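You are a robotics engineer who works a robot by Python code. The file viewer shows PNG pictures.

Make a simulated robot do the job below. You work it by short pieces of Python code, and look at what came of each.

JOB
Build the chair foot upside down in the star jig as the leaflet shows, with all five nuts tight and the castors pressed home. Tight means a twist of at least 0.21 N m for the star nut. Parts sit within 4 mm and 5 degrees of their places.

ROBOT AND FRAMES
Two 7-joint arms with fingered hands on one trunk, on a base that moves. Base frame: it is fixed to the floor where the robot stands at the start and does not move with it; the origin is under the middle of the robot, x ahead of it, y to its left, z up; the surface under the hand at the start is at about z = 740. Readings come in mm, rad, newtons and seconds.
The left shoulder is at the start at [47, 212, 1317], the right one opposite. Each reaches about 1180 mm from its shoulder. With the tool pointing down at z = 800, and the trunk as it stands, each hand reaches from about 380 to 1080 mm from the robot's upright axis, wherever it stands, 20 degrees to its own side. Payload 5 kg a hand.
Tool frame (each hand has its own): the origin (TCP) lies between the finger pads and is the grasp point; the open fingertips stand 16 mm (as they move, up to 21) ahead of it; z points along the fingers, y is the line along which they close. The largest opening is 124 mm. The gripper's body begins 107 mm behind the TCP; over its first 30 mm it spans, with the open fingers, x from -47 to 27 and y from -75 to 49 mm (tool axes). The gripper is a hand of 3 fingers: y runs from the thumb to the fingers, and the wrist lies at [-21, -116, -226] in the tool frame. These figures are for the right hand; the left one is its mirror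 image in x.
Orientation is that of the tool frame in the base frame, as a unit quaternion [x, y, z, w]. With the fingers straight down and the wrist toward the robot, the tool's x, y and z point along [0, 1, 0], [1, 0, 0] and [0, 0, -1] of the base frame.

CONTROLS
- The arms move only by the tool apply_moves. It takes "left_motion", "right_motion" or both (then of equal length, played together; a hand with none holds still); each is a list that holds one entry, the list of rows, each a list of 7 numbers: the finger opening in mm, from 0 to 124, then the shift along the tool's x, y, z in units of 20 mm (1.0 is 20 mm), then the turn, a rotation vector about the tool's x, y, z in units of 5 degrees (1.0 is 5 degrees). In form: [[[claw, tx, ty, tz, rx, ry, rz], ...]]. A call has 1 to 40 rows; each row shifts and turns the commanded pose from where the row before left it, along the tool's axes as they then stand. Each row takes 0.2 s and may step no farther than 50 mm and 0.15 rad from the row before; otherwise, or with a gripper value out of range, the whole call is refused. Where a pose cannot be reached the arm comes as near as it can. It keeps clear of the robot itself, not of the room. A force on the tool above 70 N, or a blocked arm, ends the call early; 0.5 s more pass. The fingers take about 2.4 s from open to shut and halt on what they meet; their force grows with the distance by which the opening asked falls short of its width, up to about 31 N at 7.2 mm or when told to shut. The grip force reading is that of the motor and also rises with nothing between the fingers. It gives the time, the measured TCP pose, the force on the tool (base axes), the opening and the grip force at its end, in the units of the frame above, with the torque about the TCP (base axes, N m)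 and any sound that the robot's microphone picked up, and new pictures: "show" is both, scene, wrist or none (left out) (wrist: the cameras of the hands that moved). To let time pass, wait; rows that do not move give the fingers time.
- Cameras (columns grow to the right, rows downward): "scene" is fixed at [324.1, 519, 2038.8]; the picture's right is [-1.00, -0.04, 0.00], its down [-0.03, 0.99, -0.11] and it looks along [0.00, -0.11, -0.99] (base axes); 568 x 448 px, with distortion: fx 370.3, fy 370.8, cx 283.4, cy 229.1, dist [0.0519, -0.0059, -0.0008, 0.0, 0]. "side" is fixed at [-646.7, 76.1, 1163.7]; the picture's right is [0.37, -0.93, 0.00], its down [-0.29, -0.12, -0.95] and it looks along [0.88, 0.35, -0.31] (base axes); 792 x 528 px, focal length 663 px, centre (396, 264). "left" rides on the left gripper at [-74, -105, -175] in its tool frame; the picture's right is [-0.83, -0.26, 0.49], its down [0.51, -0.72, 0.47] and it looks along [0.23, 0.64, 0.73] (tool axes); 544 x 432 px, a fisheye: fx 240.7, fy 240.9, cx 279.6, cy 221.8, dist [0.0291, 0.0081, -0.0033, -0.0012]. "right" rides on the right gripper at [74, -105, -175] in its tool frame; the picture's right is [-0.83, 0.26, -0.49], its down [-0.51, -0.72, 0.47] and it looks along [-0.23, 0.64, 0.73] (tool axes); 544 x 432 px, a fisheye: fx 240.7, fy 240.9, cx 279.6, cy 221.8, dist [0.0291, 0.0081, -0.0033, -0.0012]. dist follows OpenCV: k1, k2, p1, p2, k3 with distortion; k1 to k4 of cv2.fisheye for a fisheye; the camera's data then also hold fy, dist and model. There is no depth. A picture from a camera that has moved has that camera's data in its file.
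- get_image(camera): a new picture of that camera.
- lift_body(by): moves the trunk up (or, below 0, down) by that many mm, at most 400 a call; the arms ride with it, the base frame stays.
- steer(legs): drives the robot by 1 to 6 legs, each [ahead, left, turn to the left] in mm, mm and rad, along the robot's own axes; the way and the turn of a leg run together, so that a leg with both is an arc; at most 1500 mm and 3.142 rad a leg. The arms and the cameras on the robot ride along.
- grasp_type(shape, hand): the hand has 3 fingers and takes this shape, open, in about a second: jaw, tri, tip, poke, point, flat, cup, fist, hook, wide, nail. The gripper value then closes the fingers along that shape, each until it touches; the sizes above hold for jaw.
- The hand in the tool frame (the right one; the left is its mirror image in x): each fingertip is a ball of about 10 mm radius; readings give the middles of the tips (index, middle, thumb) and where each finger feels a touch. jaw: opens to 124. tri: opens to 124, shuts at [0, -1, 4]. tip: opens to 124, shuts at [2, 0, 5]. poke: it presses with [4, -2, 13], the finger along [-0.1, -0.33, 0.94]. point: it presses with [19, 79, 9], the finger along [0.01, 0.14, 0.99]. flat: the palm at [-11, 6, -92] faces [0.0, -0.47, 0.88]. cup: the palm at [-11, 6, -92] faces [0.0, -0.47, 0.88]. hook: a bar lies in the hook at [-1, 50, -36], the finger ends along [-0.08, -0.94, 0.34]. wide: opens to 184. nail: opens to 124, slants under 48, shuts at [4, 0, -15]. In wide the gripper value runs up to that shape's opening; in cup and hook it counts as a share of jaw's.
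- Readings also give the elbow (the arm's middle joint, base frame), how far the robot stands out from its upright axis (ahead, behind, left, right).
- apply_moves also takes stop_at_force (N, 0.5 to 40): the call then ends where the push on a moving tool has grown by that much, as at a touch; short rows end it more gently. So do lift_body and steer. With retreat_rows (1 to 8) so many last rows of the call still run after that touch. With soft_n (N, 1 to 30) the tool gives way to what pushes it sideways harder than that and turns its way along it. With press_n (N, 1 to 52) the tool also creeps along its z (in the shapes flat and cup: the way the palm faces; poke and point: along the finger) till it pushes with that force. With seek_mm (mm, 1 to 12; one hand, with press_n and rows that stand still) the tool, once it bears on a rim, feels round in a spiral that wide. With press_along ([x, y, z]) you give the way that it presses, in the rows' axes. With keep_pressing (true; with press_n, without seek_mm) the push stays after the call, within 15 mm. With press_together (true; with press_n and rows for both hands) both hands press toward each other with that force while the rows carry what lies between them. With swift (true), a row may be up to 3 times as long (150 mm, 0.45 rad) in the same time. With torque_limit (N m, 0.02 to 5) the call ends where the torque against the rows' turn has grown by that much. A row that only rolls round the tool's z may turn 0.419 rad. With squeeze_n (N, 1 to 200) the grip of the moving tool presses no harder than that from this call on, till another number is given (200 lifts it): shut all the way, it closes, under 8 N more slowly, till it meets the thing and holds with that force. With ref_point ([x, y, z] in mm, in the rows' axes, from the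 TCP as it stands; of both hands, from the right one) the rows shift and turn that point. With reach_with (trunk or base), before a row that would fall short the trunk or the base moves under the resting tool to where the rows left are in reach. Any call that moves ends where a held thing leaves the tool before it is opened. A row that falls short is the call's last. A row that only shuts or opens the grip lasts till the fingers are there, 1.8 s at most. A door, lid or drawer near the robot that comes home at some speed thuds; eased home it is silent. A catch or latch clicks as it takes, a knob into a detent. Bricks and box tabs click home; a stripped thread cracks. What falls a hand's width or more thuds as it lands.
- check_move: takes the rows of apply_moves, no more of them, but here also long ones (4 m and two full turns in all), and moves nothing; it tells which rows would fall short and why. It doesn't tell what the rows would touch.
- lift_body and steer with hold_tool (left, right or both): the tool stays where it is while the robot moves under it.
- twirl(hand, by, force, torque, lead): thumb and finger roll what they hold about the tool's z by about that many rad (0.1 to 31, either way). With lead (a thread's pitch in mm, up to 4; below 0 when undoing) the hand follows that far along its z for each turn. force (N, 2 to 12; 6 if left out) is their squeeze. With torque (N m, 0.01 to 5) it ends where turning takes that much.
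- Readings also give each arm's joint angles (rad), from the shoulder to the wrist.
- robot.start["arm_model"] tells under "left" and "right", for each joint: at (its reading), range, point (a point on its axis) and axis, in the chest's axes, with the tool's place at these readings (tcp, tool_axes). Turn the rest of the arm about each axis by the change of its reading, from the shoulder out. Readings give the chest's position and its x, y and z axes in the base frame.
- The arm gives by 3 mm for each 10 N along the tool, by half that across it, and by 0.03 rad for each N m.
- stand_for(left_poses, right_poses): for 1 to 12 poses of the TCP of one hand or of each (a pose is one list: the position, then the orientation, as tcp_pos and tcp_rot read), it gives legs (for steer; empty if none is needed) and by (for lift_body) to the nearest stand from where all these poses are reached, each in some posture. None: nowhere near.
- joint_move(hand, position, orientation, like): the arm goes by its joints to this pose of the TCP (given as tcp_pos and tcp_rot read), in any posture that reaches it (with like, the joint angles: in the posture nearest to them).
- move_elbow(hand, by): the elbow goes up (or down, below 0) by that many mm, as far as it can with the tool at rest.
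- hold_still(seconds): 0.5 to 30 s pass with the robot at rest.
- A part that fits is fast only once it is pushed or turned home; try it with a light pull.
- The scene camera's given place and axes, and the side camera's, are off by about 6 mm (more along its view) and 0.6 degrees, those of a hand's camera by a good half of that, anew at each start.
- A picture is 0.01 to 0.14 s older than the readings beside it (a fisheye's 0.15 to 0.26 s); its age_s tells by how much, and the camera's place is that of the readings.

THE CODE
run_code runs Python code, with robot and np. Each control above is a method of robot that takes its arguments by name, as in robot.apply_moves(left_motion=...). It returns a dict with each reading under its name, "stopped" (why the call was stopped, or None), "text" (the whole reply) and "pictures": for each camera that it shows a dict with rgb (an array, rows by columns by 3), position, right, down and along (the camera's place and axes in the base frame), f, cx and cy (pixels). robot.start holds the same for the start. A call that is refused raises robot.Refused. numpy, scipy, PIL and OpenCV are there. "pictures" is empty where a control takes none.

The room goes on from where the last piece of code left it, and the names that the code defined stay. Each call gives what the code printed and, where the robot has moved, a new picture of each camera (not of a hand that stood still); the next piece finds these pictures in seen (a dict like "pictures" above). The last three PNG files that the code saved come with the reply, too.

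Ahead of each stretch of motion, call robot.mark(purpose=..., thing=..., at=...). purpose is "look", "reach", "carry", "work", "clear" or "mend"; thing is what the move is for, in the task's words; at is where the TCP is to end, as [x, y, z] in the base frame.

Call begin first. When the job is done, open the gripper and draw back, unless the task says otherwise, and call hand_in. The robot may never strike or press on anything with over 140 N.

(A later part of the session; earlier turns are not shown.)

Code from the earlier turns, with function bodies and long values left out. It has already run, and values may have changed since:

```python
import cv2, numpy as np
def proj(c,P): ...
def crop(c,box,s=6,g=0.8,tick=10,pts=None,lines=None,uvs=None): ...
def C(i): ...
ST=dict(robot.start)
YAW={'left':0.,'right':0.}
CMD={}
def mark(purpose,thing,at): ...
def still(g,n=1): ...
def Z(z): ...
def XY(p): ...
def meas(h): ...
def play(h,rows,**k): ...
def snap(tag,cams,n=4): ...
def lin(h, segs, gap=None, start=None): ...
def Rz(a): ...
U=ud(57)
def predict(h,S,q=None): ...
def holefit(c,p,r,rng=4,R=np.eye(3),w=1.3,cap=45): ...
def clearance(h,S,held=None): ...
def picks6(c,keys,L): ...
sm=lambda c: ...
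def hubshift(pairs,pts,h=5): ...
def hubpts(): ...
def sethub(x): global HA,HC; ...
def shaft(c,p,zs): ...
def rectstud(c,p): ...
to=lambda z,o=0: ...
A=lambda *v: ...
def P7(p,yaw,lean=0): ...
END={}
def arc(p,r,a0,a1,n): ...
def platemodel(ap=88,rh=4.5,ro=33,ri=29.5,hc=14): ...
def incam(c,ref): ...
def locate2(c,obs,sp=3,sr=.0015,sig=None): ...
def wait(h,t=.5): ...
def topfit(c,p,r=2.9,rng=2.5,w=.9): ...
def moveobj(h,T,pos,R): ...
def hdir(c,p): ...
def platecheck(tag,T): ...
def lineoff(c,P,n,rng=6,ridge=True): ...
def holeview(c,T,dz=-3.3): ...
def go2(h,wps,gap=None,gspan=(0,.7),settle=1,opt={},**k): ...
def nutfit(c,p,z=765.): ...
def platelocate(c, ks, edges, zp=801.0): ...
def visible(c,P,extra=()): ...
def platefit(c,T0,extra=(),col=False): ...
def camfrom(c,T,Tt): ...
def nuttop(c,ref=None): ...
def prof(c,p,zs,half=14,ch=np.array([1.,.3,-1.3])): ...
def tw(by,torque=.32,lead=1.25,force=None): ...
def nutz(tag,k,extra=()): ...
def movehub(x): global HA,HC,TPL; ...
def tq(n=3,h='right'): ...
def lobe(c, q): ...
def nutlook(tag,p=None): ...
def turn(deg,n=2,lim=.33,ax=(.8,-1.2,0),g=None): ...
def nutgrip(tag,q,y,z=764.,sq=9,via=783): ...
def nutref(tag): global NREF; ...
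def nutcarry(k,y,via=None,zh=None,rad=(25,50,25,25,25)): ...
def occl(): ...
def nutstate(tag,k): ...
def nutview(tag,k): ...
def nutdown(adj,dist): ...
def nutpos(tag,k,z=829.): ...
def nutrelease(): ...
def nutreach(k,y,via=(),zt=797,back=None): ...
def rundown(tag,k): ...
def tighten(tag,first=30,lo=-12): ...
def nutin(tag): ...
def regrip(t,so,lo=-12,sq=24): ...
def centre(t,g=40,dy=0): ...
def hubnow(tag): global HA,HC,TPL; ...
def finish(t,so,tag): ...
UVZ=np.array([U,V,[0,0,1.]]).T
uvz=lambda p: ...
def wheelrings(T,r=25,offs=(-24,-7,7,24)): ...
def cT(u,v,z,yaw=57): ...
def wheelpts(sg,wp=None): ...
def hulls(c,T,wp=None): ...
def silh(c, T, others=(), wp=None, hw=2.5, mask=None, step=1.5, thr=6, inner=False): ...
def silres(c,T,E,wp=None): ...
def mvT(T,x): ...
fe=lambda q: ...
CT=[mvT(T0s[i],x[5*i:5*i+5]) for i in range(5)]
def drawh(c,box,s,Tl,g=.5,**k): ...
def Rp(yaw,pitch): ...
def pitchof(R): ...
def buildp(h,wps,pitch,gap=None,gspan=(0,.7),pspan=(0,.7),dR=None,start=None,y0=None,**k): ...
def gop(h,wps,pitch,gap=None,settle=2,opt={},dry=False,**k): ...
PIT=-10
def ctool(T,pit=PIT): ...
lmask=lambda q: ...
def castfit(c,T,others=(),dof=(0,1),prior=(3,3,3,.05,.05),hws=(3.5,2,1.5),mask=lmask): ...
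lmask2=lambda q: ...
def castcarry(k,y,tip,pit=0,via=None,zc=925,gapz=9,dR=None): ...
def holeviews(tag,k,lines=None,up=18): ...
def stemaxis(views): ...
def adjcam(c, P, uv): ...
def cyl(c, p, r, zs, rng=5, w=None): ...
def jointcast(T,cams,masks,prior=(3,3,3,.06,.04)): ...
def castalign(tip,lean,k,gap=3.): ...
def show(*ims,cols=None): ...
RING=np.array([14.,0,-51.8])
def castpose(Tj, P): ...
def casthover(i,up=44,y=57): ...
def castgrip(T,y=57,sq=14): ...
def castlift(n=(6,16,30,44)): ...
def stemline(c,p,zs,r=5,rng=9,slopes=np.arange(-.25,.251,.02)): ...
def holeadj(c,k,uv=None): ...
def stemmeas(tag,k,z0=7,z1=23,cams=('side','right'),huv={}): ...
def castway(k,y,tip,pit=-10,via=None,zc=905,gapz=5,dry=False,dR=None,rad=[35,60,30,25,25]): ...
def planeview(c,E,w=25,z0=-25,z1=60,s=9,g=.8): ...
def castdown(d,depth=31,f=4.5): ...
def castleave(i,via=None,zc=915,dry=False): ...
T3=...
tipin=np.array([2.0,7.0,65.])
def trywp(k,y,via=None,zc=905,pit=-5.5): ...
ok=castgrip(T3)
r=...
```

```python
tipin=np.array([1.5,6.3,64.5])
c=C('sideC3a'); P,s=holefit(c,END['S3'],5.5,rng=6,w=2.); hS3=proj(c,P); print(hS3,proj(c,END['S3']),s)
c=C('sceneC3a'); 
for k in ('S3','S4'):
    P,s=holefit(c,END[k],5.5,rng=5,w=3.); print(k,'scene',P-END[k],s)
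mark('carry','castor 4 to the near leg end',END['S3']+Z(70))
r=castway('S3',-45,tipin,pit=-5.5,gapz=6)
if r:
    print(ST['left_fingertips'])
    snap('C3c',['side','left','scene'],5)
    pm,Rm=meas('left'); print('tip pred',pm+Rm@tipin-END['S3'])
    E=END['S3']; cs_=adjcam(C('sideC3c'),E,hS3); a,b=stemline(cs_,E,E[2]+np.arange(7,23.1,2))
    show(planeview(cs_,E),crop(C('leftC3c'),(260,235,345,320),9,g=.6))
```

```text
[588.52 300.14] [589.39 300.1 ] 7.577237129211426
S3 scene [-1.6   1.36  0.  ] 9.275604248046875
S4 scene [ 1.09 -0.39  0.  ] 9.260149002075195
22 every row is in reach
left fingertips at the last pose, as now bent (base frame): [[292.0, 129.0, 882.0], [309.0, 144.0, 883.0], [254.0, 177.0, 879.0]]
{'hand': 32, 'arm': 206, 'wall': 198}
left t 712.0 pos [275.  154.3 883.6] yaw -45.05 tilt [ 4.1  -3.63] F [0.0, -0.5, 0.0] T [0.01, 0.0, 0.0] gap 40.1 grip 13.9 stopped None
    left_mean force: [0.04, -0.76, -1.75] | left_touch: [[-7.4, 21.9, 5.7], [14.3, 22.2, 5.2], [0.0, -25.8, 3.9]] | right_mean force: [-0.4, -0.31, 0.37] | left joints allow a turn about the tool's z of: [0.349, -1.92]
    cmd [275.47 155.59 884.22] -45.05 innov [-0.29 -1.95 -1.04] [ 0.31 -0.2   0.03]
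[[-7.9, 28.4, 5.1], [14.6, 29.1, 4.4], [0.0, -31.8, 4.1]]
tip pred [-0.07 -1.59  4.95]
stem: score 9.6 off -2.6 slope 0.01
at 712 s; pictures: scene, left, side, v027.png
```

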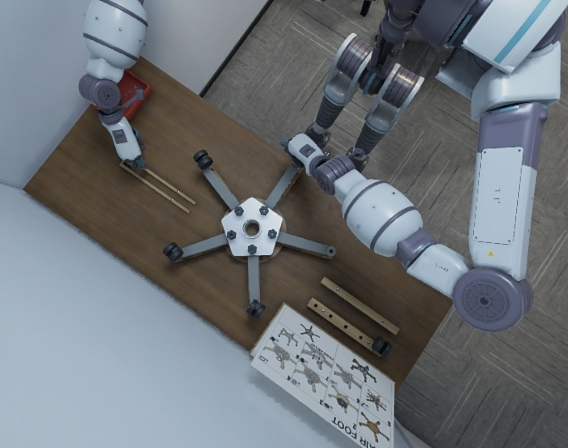

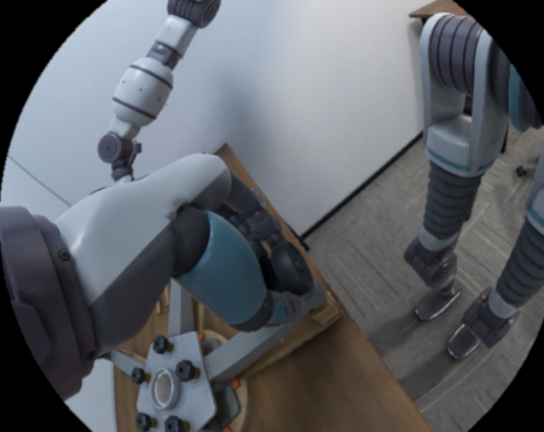

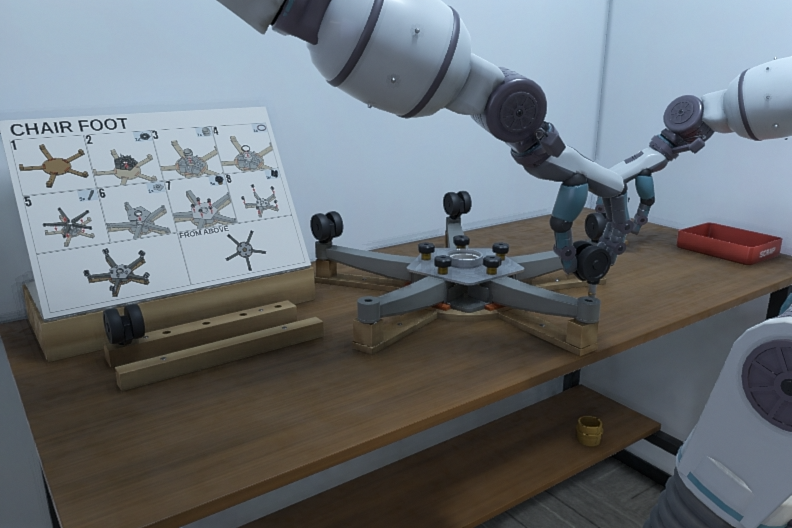

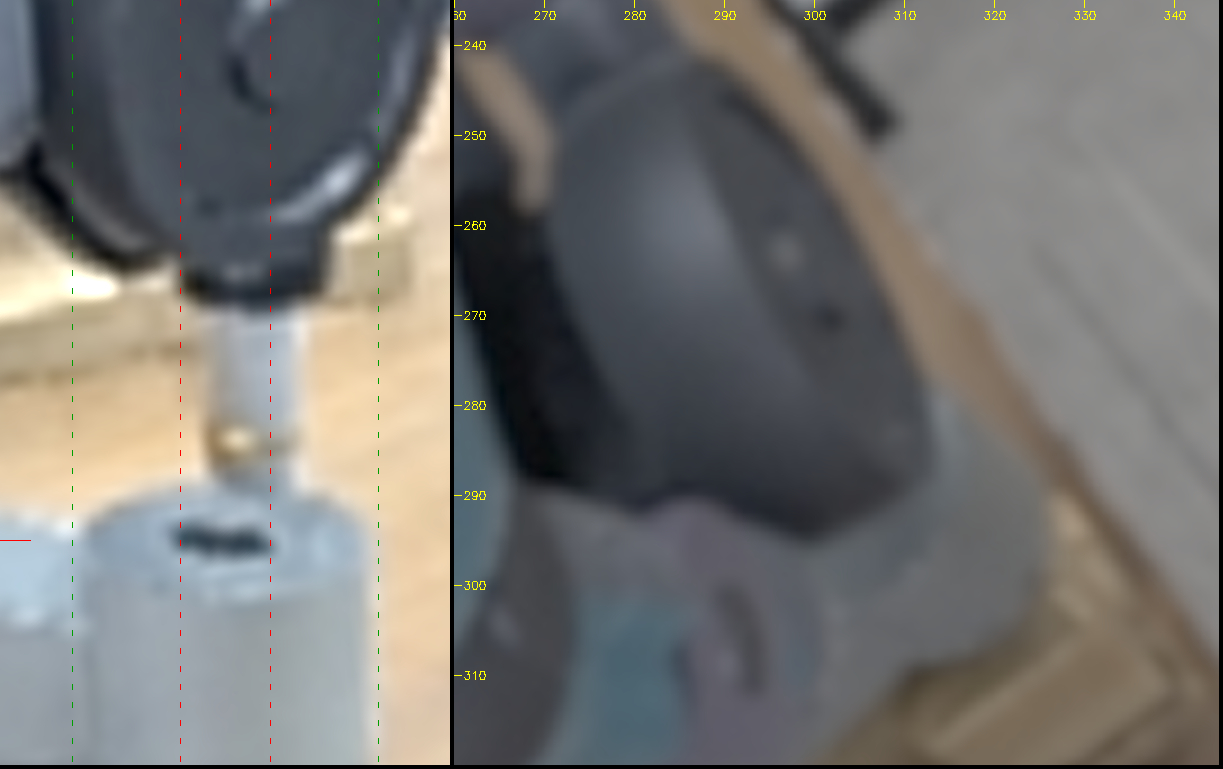

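```python
def bossim(tag,Ec,r=15.8,box=(280,260,340,320),s=8):
    c=C('left'+tag); im=crop(c,box,s,g=1.)
    f=im.astype(float); lo,hi=np.percentile(f,3),np.percentile(f,97); im=np.clip((f-lo)/(hi-lo)*255,0,255).astype(np.uint8).copy()
    a=np.linspace(0,2*np.pi,72,endpoint=False)
    for dz,col in ((0,(255,0,0)),(-33,(0,200,0))):
        for q_ in proj(c,Ec+Z(dz)+r*np.stack([np.cos(a),np.sin(a),0*a],-1)):
            cv2.circle(im,tuple(int(round(x)) for x in (q_-box[:2])*s),1,col,-1)
    return im
E3=END['S3']+np.array([-1.6,1.35,0])
show(bossim('C1c',END['S1']),bossim('C2c',END['S0']),bossim('C3c',E3))
```

```text
at 712 s; pictures: v028.png
```

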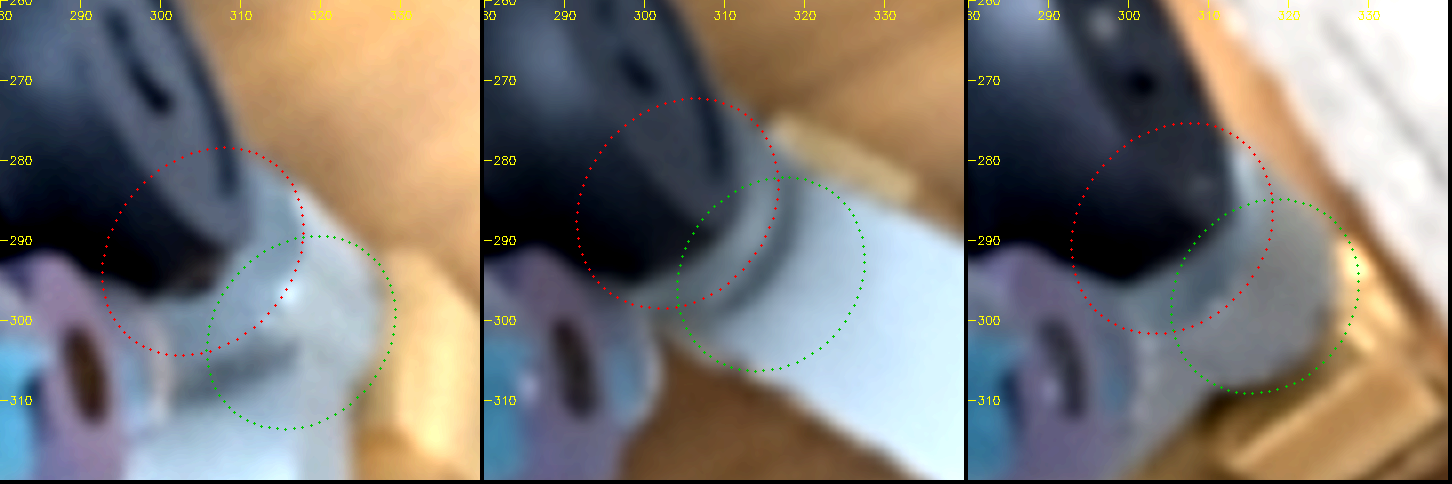

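```python
p,R=CMD['left']; pm=meas('left')[0]
q=p+np.array([-.7,3.0,-2.5])
mark('carry','castor 4 into the leg-end hole',q+Z(-26))
r=play('left',lin('left',[(q,R,1)])+still(0,2))
print(meas('left')[0]-pm)
snap('C3d',['side','left'],4)
cs_=adjcam(C('sideC3d'),E,hS3); a,b=stemline(cs_,E,E[2]+np.arange(5,21.1,2))
show(planeview(cs_,E),bossim('C3d',END['S3']+np.array([-.4,1.35,0]),s=12))
```

```text
left t 712.7 pos [275.8 159.5 881.7] yaw -45.05 tilt [ 4.1  -3.63] F [0.1, -0.1, -0.9] T [-0.01, -0.01, 0.0] gap 40.1 grip 14.0 stopped None
    left_mean force: [0.01, -0.41, -0.76] | left_touch: [[-8.0, 22.0, 4.9], [15.4, 21.5, 5.4], [0.7, -24.7, 3.4]] | right_mean force: [-0.34, -0.07, 0.21] | left joints allow a turn about the tool's z of: [0.175, -1.92]
    cmd [275.16 158.65 881.67] -45.05 innov [1.46 0.2  0.15] [ 0.21 -0.24  0.03]
[ 0.91  4.66 -1.97]
stem: score 10.0 off 1.8 slope 0.09
at 713 s; pictures: scene, left, side, v029.png
```

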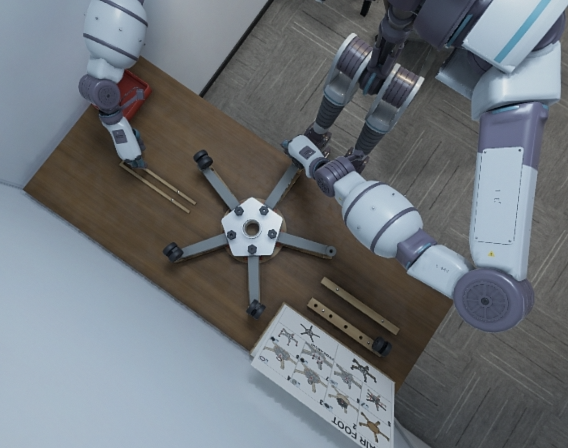

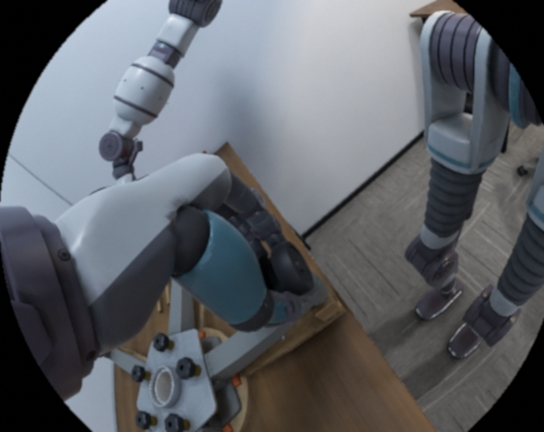

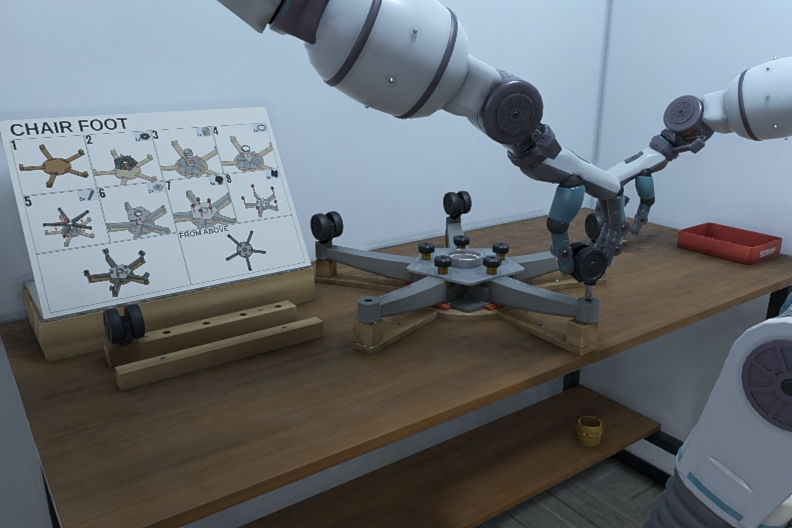

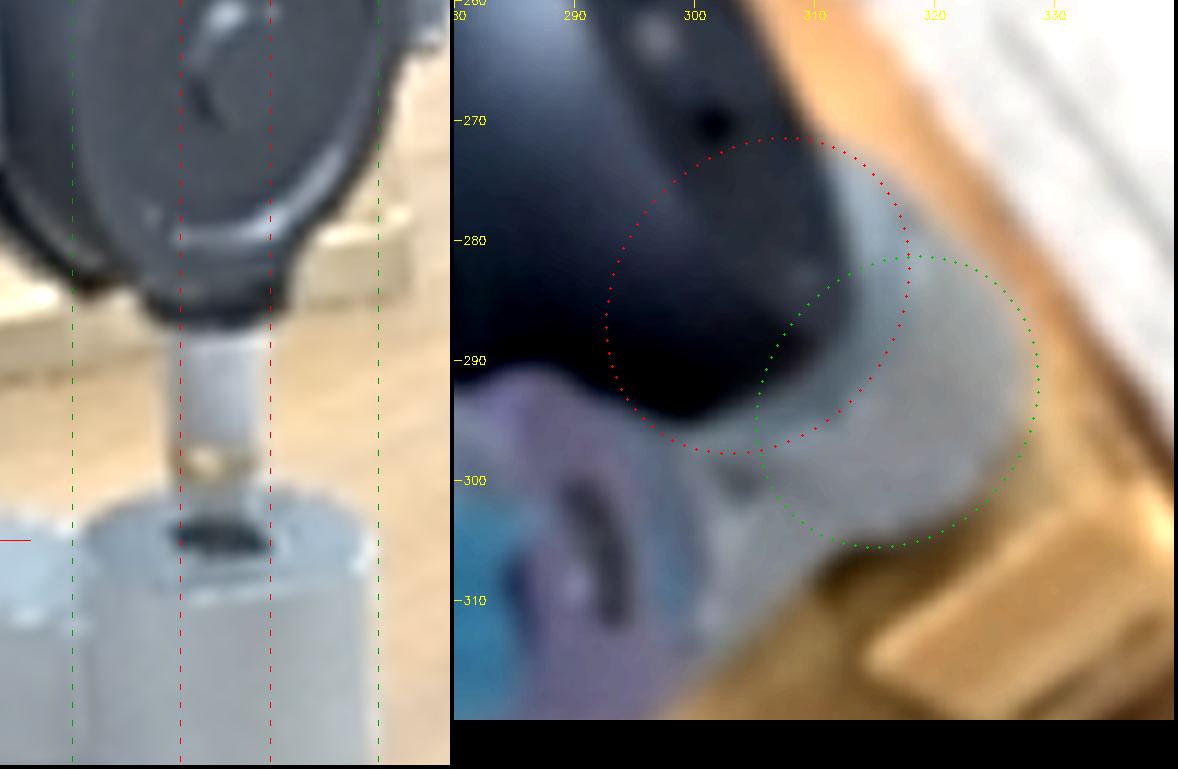

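```python
def castin(d,name,first=13,total=33):
    p,R=CMD['left']; pm=meas('left')[0]; d=np.r_[d[:2],0]
    mark('carry',name+' into the leg-end hole',p+d+Z(-first))
    r=play('left',lin('left',[(p+d+Z(-1.5),R,1),(p+d+Z(-first),R,4)]),stop_at_force=3.2)
    dz=(meas('left')[0]-pm); print(dz)
    if r['stopped'] and dz[2]>-7.5: return r
    p1,R1=CMD['left']; q=np.r_[p1[:2],p[2]-total]
    mark('work',name+', press home',q)
    r=play('left',lin('left',[(q,R1,5)])+still(0,1),stop_at_force=9)
    print(meas('left')[0]-pm,'snap' in r['text']); return r
r=castin([-.6,-.2],'castor 4')
snap('C3e',['side'],4)
show(planeview(adjcam(C('sideC3e'),E,hS3),E,w=35,z1=70))
```

```text
left t 714.4 pos [276.9 158.4 869.5] yaw -45.05 tilt [ 4.1  -3.63] F [0.5, -0.4, -0.9] T [-0.01, -0.02, 0.01] gap 32.7 grip 13.9 stopped None
    left_touch: [[-7.6, 20.6, 5.8], [15.3, 21.2, 5.3], [-1.0, -24.5, 3.6]] | left joints allow a turn about the tool's z of: [0.175, -2.443]
    cmd [274.89 158.39 868.68] -45.05 innov [ 1.37 -0.37  0.3 ] [ 0.18 -0.16  0.01]
[ -0.3   -0.72 -12.9 ]
left t 716.0 pos [275.3 157.8 856.9] yaw -44.95 tilt [ 4.06 -3.52] F [1.0, -1.2, -0.1] T [0.04, 0.07, 0.05] gap 35.1 grip 14.0 stopped stopped in row 6 (left hand): the force on the tool changed by as much as was asked; the commanded pose now lies on the row's line, as far along as the tool got
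    left_touch: [[-8.2, 22.2, 4.5], [15.5, 22.2, 4.4], [-0.2, -25.3, 3.0]] | left joints allow a turn about the tool's z of: [0.349, -2.094] | heard: snap | stopped in row 6 (left hand): the force on the tool changed by as much as was asked; the commanded pose now lies on the row's line, as far along as the tool got
    cmd [275.95 157.56 857.05] -44.95 innov [ 1.07 -0.83  8.38] [ 0.3  -0.08  0.07]
[ -0.28  -1.24 -24.82] True
at 716 s; pictures: scene, left, side, v030.png
```

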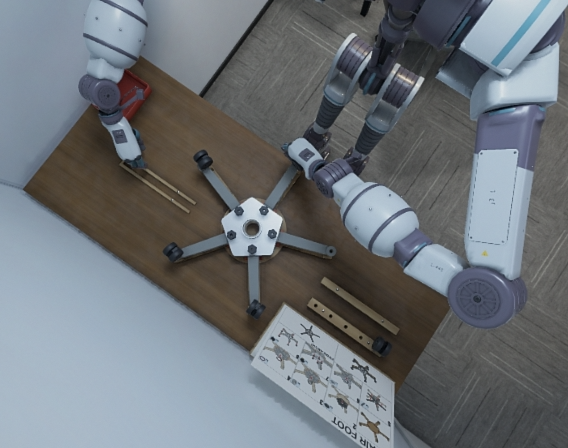

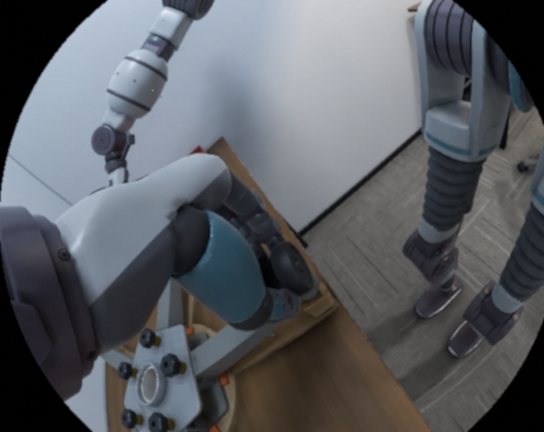

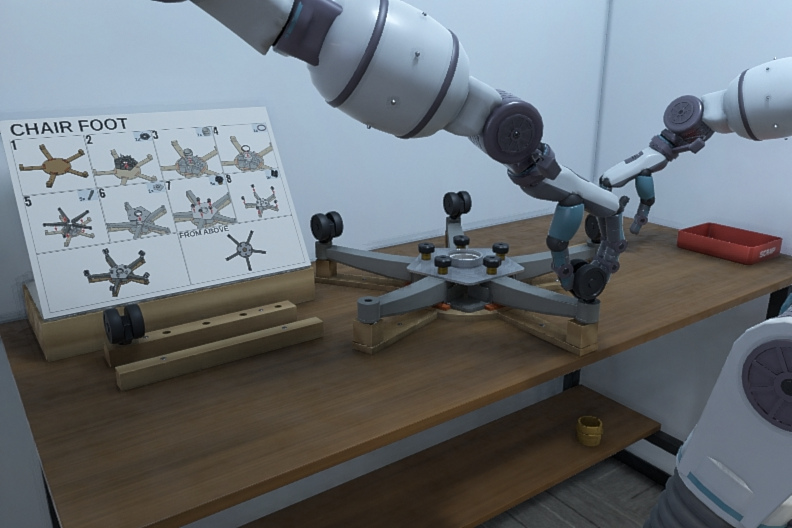

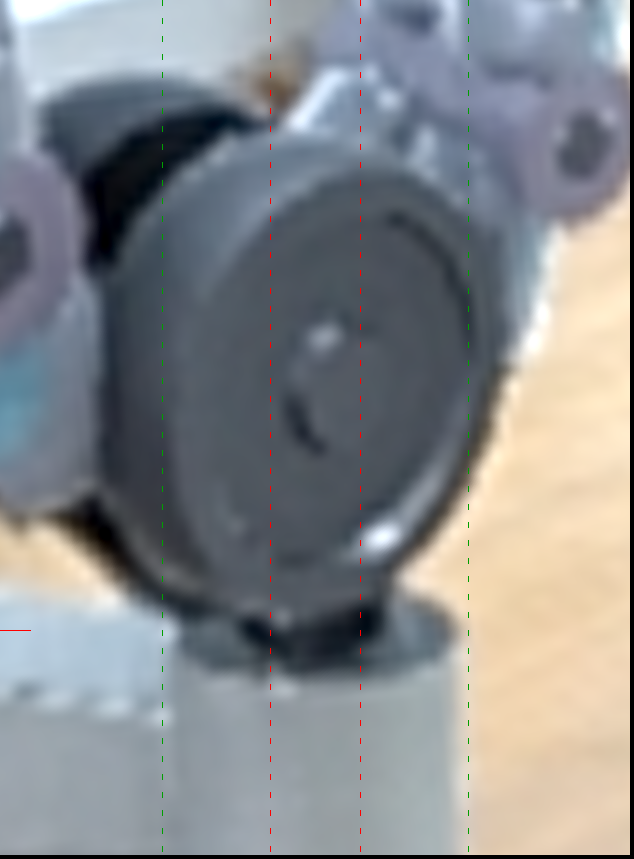

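```python
mark('clear','castor 4, let go',CMD['left'][0])
r=play('left',still(62,1))
mark('reach','castor 5',casthover(4))
r=castleave(4)
if r:
    snap('C4a',['left','side','scene'],4)
    c=C('leftC4a')
    T4=castfit(c,CT[4],[],dof=(0,1,4))
    hubnow('C4a')
    u,v=np.round(proj(c,CT[4][0]))
    show(drawh(c,(u-70,v-70,u+70,v+70),5.5,[T4]),*holeviews('C4a','S3',up=28)[:1]) if False else show(drawh(c,(u-70,v-70,u+70,v+70),5.5,[T4]),planeview(adjcam(C('sideC4a'),END['S3'],hS3),END['S3'],w=40,z0=-15,z1=70))
```

```text
left t 717.8 pos [275.4 157.8 857. ] yaw -44.94 tilt [ 4.1  -3.62] F [-0.8, 0.0, 0.0] T [-0.03, 0.02, -0.02] gap 63.1 grip 0.1 stopped None
    left_mean force: [0.55, -0.59, 0.0] | right_mean force: [0.03, -0.01, -0.02] | left joints allow a turn about the tool's z of: [0.349, -2.094]
    cmd [275.85 157.52 857.09] -44.94 innov [-0.21 -0.07  0.07] [-0.02 -0.1   0.01]
24 every row is in reach
left fingertips at the last pose, as now bent (base frame): [[26.0, 773.0, 848.0], [5.0, 787.0, 848.0], [-26.0, 710.0, 834.0]]
{'hand': 28, 'arm': 203, 'wall': 198}
[[282.0, -145.0, 865.0, -45.0], [283.0, -143.0, 883.0, -45.0], [286.0, -137.0, 907.0, -42.0], [296.0, -120.0, 913.0, -35.0], [315.0, -88.0, 913.0, -28.0], [336.0, -53.0, 912.0, -22.0], [357.0, -18.0, 910.0, -16.0], [377.0, 17.0, 908.0, -10.0], [398.0, 52.0, 906.0, -3.0]]
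left t 722.8 pos [ -2.1 744.2 845.3] yaw 57.01 tilt [5.71 8.43] F [0.3, 0.2, -0.6] T [0.0, -0.02, 0.02] gap 62.1 grip 0.0 stopped None
    left_mean force: [-0.4, -0.09, -0.13] | right_mean force: [-0.18, 0.03, -0.1] | left joints allow a turn about the tool's z of: [0.524, -2.443]
    cmd [ -2.11 744.01 846.3 ] 57.01 innov [ 0.8   0.61 -2.09] [ 0.11 -0.31 -0.04]
castor fit n 65 med 0.14 shift uvz [2.59 0.85 0.  ] [0.   0.85]
hub shift [-1.63 -1.35 -0.13] 16 0.11693083651849179
change [-0.12  0.1   0.04]
[428.47 379.66   0.  ] 21.470813953115172
at 723 s; pictures: scene, left, side, v031.png
```

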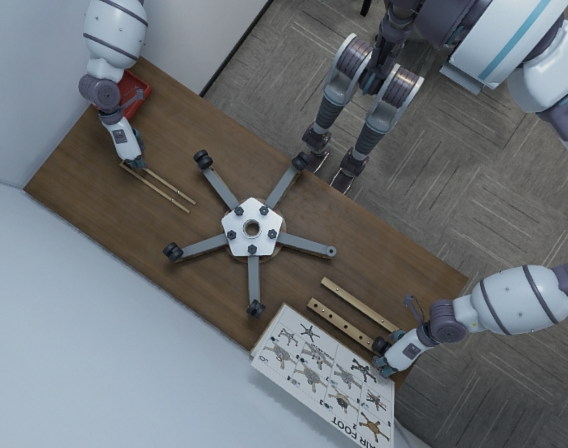

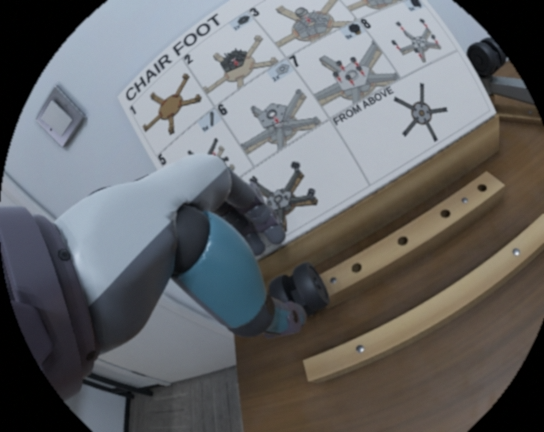

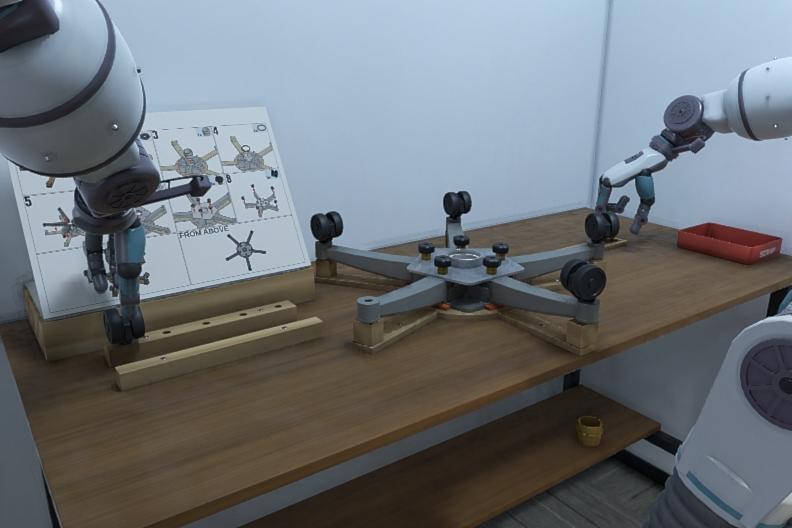

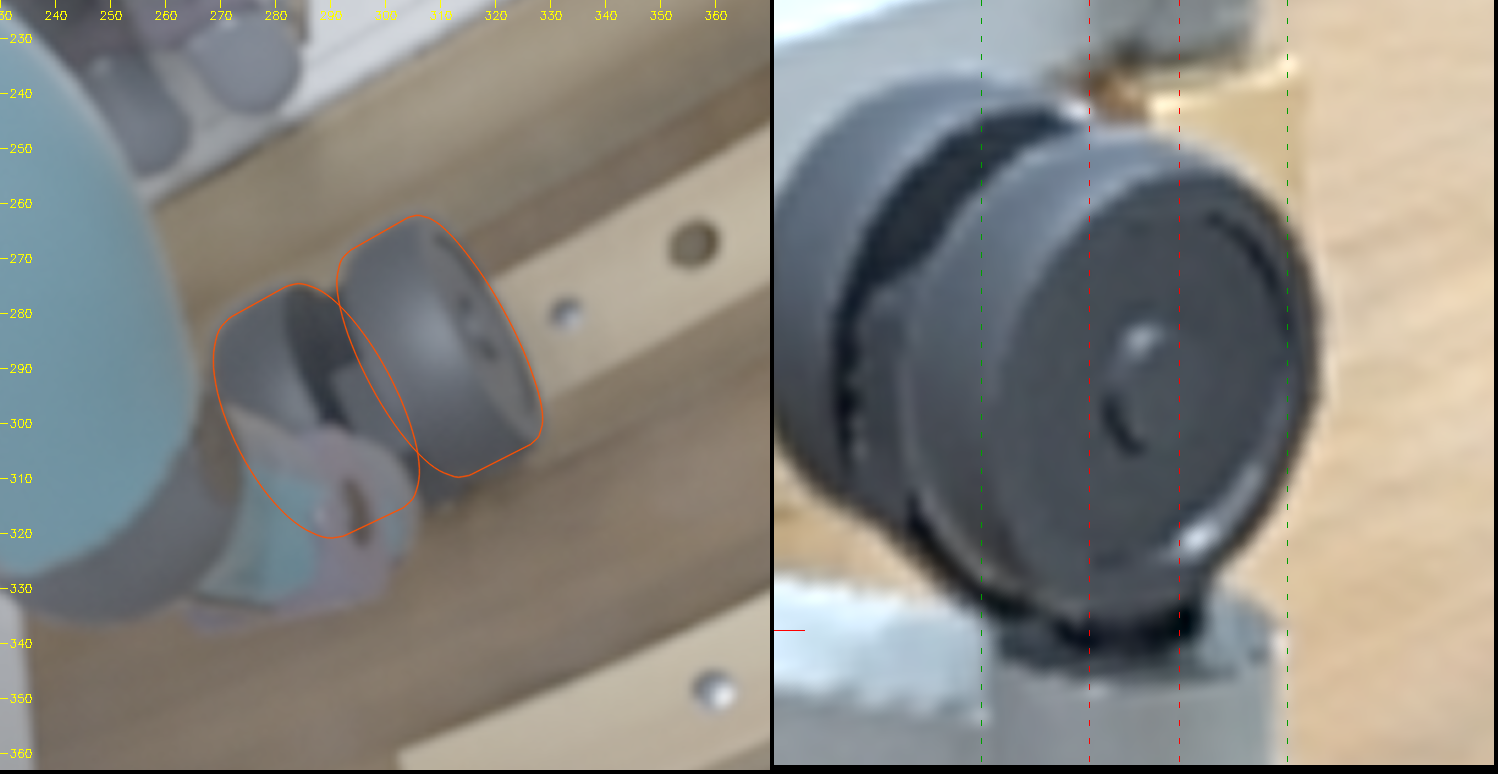

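```python
c=C('sideC4a'); P,s=holefit(c,END['S4'],5.5,rng=6,w=2.); hS4=proj(c,P); print(hS4,proj(c,END['S4']),s)
P,s=holefit(C('sceneC4a'),END['S4'],5.5,rng=5,w=3.); print('scene',P-END['S4'])
mark('reach','castor 5',T4[0])
ok=castgrip(T4)
if ok and ST['left_grip_force']>8:
    mark('carry','castor 5',CMD['left'][0]+Z(44))
    r=castlift(); print(ST['left_fingertips'])
    snap('C4b',['left','side'],4)
    pm,Rm=meas('left')
    Tg=(pm+Rm@np.array([2.,-3,5.5]),Rz(57)@np.eye(3))
    c=C('sideC4b'); u,v=np.round(proj(c,pm+Z(-25))); u0=proj(c,Tg[0])
    smask=lambda q: q[0]<u0[0]-6 or q[1]>u0[1]+12
    Tj=jointcast(Tg,[C('leftC4b'),c],[lmask2,smask]); print(Rm.T@(Tj[0]-pm),proj(c,Tj[0]+Tj[1]@RING))
    box=(250,235,335,320)
    show(crop(C('leftC2b'),box,6,g=.5),crop(C('leftC3b'),box,6,g=.5),crop(C('leftC4b'),box,6,g=.5))
```

```text
[367.95 300.18] [367.88 299.53] 7.939838409423828
scene [ 1.26 -0.09  0.  ]
left t 725.0 pos [ -1.5 747.6 801.9] yaw 57.01 tilt [5.71 8.43] F [1.3, -0.2, 0.2] T [0.01, 0.04, 0.0] gap 62.1 grip 0.1 stopped None
    left joints allow a turn about the tool's z of: [5.411, -2.618]
    cmd [ -1.36 746.62 803.27] 57.01 innov [ 1.27  0.76 -1.53] [ 0.06 -0.33 -0.07]
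left t 726.5 pos [ -1.9 747.1 801.7] yaw 57.01 tilt [5.71 8.43] F [-0.7, -0.8, -0.2] T [-0.02, 0.01, 0.05] gap 41.9 grip 13.8 stopped None
    left_mean force: [0.1, -0.09, 0.2] | left_touch: [[-7.7, 21.1, 5.2], [15.2, 21.5, 5.1], [-0.2, -25.0, 3.9]] | right_mean force: [-0.16, 0.01, 0.09] | left joints allow a turn about the tool's z of: [5.411, -2.618]
    cmd [ -1.46 746.72 803.  ] 57.01 innov [-0.44  0.41 -0.93] [ 0.07 -0.22  0.01]
[[-7.4, 28.2, 5.0], [15.6, 28.7, 3.3], [-0.8, -33.0, 3.1]]
left t 728.9 pos [ -1.5 746.8 848.9] yaw 57.01 tilt [5.71 8.43] F [-0.2, 0.7, -1.4] T [0.0, 0.0, 0.02] gap 40.2 grip 13.8 stopped None
    left_mean force: [-0.03, 0.1, -0.77] | left_touch: [[-7.5, 21.1, 4.7], [16.4, 20.6, 4.6], [0.1, -25.9, 3.8]] | right_mean force: [0.02, -0.03, 0.19] | left joints allow a turn about the tool's z of: [0.349, -2.443]
    cmd [ -1.36 746.64 847.19] 57.01 innov [ 0.42 -0.38  0.76] [ 0.07 -0.16 -0.06]
[[-7.4, 28.2, 5.0], [15.9, 28.8, 4.8], [-0.8, -33.0, 3.1]]
[51, 44] med 0.16 [ 0.27 -1.43  1.31] roll,yaw [-0.79 -0.41]
[ 0.99 -3.8   4.03] [122.84 324.5 ]
at 729 s; pictures: scene, left, side, v032.png
```

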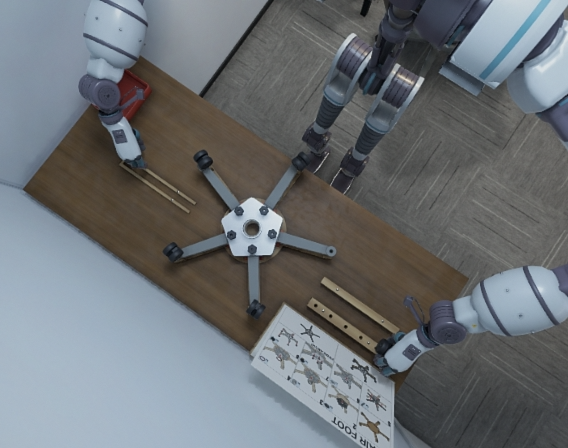

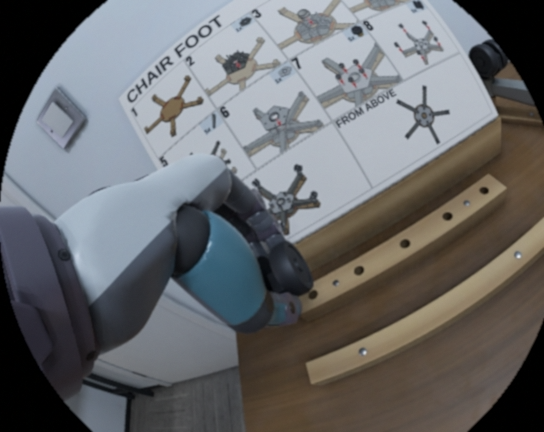

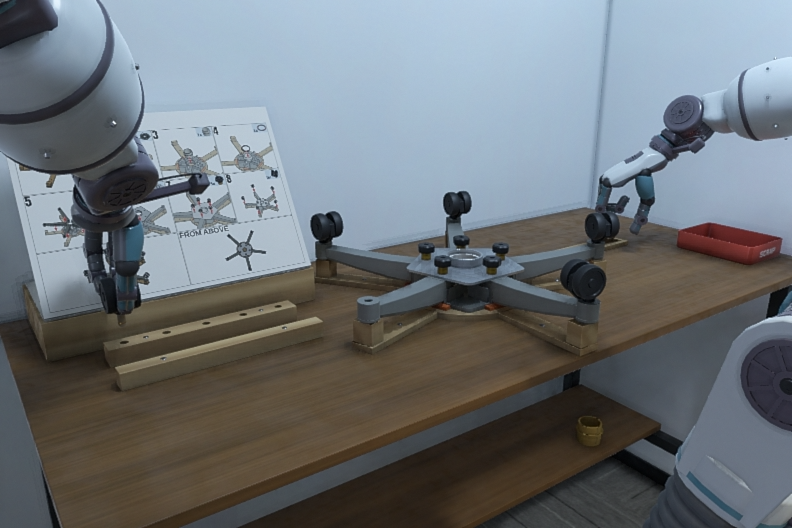

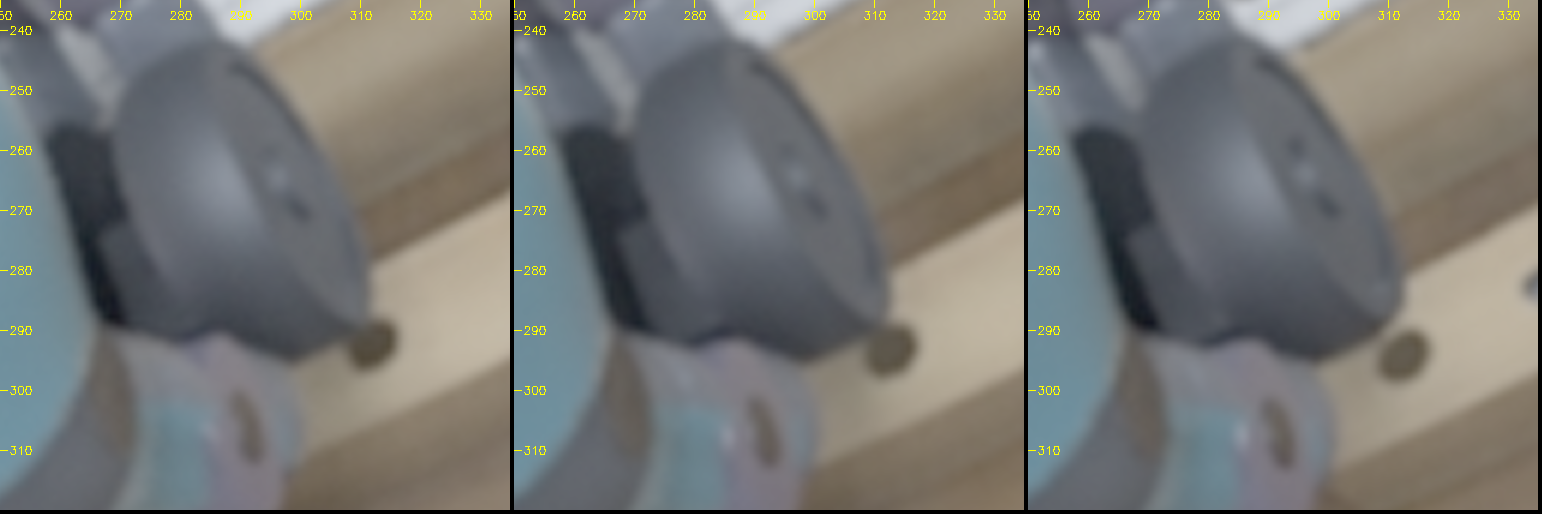

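```python
c=C('sideC4b'); P0=pm+Rm@np.array([1.5,6.3,64.5]); d,n=hdir(c,P0)
a,b=stemline(c,P0,P0[2]+np.arange(3,17.1,2),rng=5); print(Rm.T@n)
pv=planeview(c,P0,z0=-15,z1=70)
cl=C('leftC3b'); 
tipin=np.array([0.8,5.8,63.5])
mark('carry','castor 5 to the left leg end',END['S4']+Z(70))
E4keep=END['S4'].copy(); END['S4']=E4keep+np.array([.3,-.2,0])
r=castway('S4',75,tipin,pit=-5.5,gapz=5,zc=900)
if r:
    print(ST['left_fingertips'])
    snap('C4c',['side','left'],5)
    pm,Rm=meas('left'); print('tip pred',pm+Rm@tipin-END['S4'])
    E=END['S4']; cs_=adjcam(C('sideC4c'),E,hS4); a,b=stemline(cs_,E,E[2]+np.arange(7,23.1,2)); print(hdir(cs_,E))
    show(pv,planeview(cs_,E),bossim('C4c',E,s=11))
```

```text
stem: score 11.8 off -1.0 slope -0.01
[0.98 0.18 0.03]
16 every row is in reach
left fingertips at the last pose, as now bent (base frame): [[177.0, 461.0, 882.0], [154.0, 468.0, 882.0], [153.0, 404.0, 878.0]]
{'hand': 30, 'arm': 205, 'wall': 197}
left t 732.2 pos [162.1 434.2 884.8] yaw 74.92 tilt [1.36 5.02] F [-0.2, 0.4, -0.5] T [0.0, -0.01, 0.01] gap 40.2 grip 13.7 stopped None
    left_mean force: [-0.22, -0.22, -1.24] | left_touch: [[-8.0, 21.1, 5.9], [15.5, 21.3, 5.5], [0.1, -26.6, 4.5]] | right_mean force: [-0.09, -0.05, 0.17] | left joints allow a turn about the tool's z of: [1.571, -1.047]
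    cmd [162.56 434.7  884.05] 74.92 innov [-0.42 -0.51 -0.45] [-0.28  0.08 -0.09]
[[-7.4, 28.2, 5.0], [15.9, 28.8, 4.8], [-0.8, -33.0, 3.1]]
tip pred [-0.49 -0.83  4.49]
stem: score 6.9 off -1.8 slope -0.01
(array([0.91, 0.42, 0.  ]), array([-0.42,  0.91,  0.  ]))
at 732 s; pictures: scene, left, side, v033.png
```

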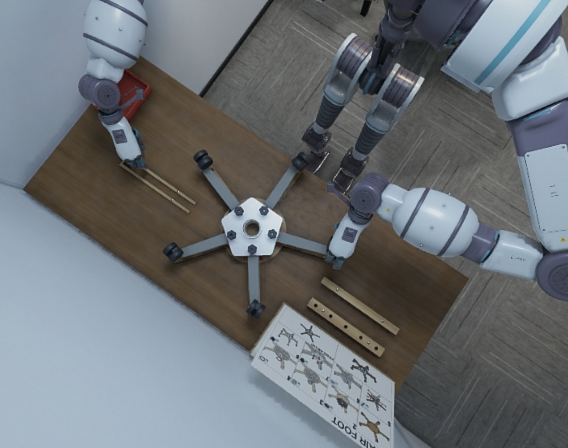

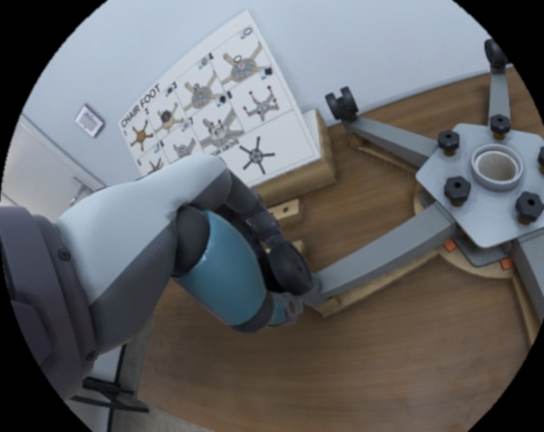

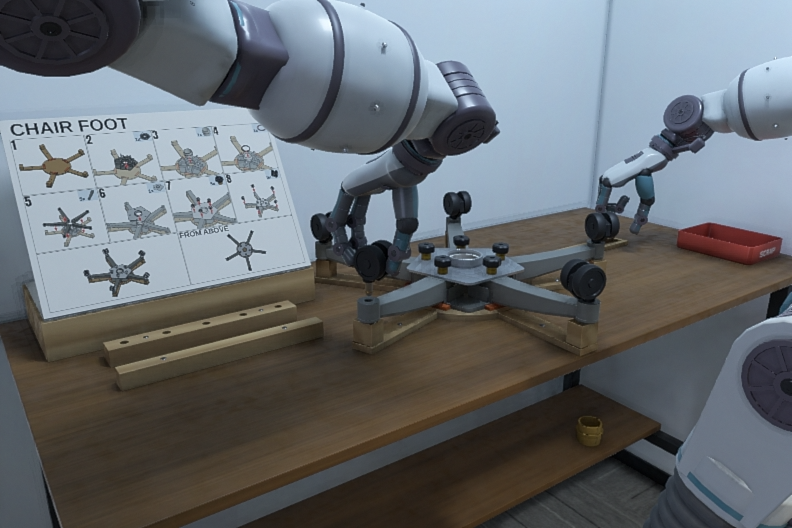

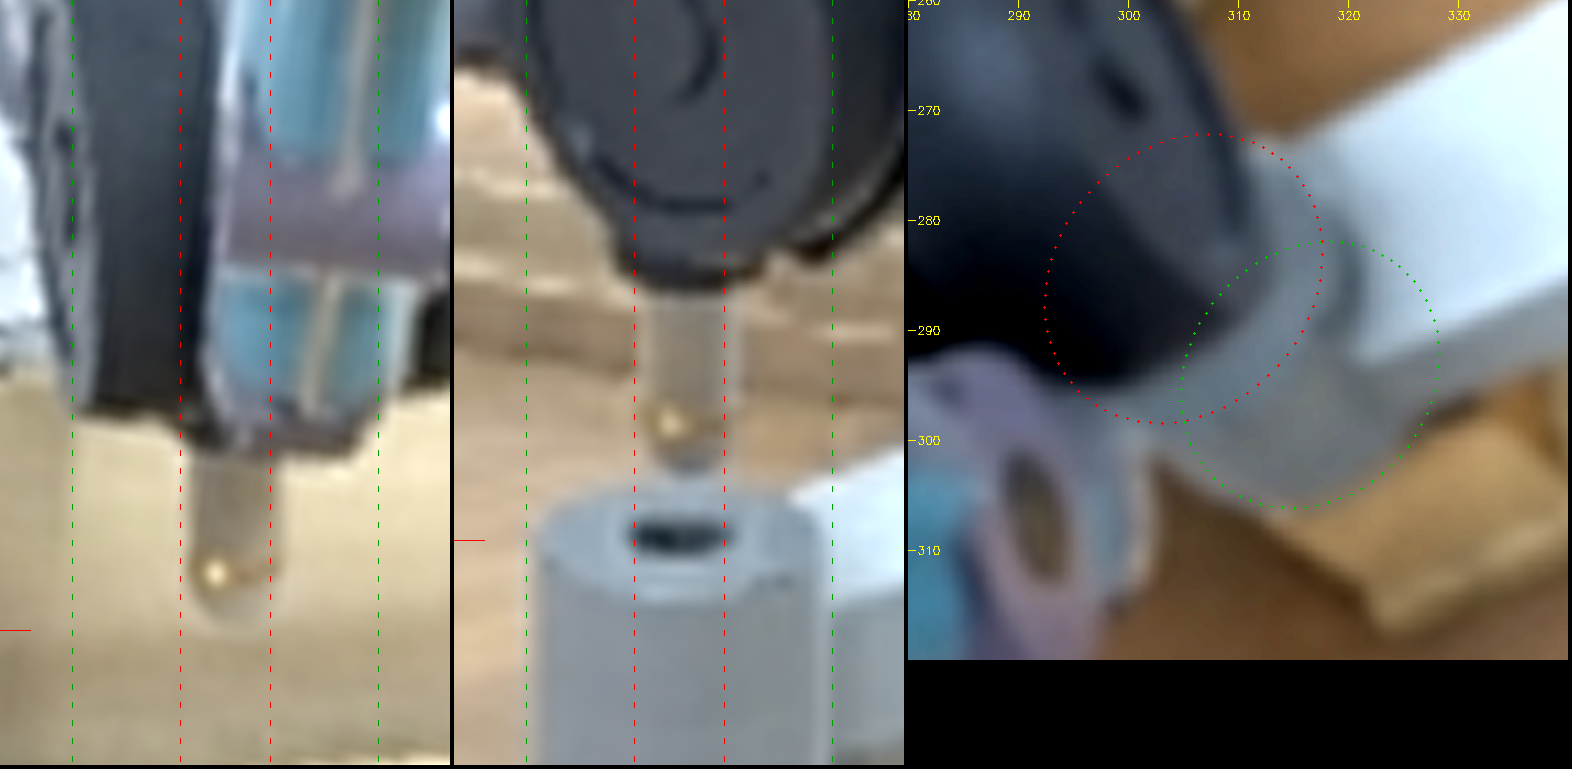

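```python
r=castin([.35,1.4],'castor 5',first=17,total=37)
snap('C4e',['side'],4)
show(planeview(adjcam(C('sideC4e'),E,hS4),E,w=35,z1=70))
```

```text
left t 733.7 pos [163.1 437.5 874.4] yaw 74.93 tilt [1.34 4.91] F [0.2, -0.6, -0.7] T [-0.02, -0.07, 0.03] gap 37.1 grip 13.9 stopped stopped in row 5 (left hand): the force on the tool changed by as much as was asked; the commanded pose now lies on the row's line, as far along as the tool got
    left_touch: [[-9.0, 19.9, 3.6], [15.8, 21.0, 4.0], [1.1, -25.8, 2.4]] | left joints allow a turn about the tool's z of: [1.571, -1.047] | stopped in row 5 (left hand): the force on the tool changed by as much as was asked; the commanded pose now lies on the row's line, as far along as the tool got
    cmd [163.26 437.51 874.24] 74.93 innov [0.35 1.42 7.2 ] [-0.33  0.06 -0.08]
[ 0.99  3.22 -9.38]
left t 735.2 pos [162.3 436.9 863.7] yaw 74.93 tilt [1.34 4.91] F [-0.4, 0.2, -1.6] T [-0.01, -0.06, -0.03] gap 31.8 grip 13.7 stopped stopped in row 4 (left hand): the force on the tool changed by as much as was asked; the commanded pose now lies on the row's line, as far along as the tool got
    left_touch: [[-6.4, 23.0, 8.4], [13.3, 19.7, 6.7], [0.9, -25.4, 2.7]] | left joints allow a turn about the tool's z of: [1.571, -1.047] | stopped in row 4 (left hand): the force on the tool changed by as much as was asked; the commanded pose now lies on the row's line, as far along as the tool got
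    cmd [161.96 437.26 863.69] 74.93 innov [-1.29 -0.25 16.64] [-0.08  0.04 -0.02]
[ -0.3    2.97 -19.93] False
at 735 s; pictures: scene, left, side, v034.png
```

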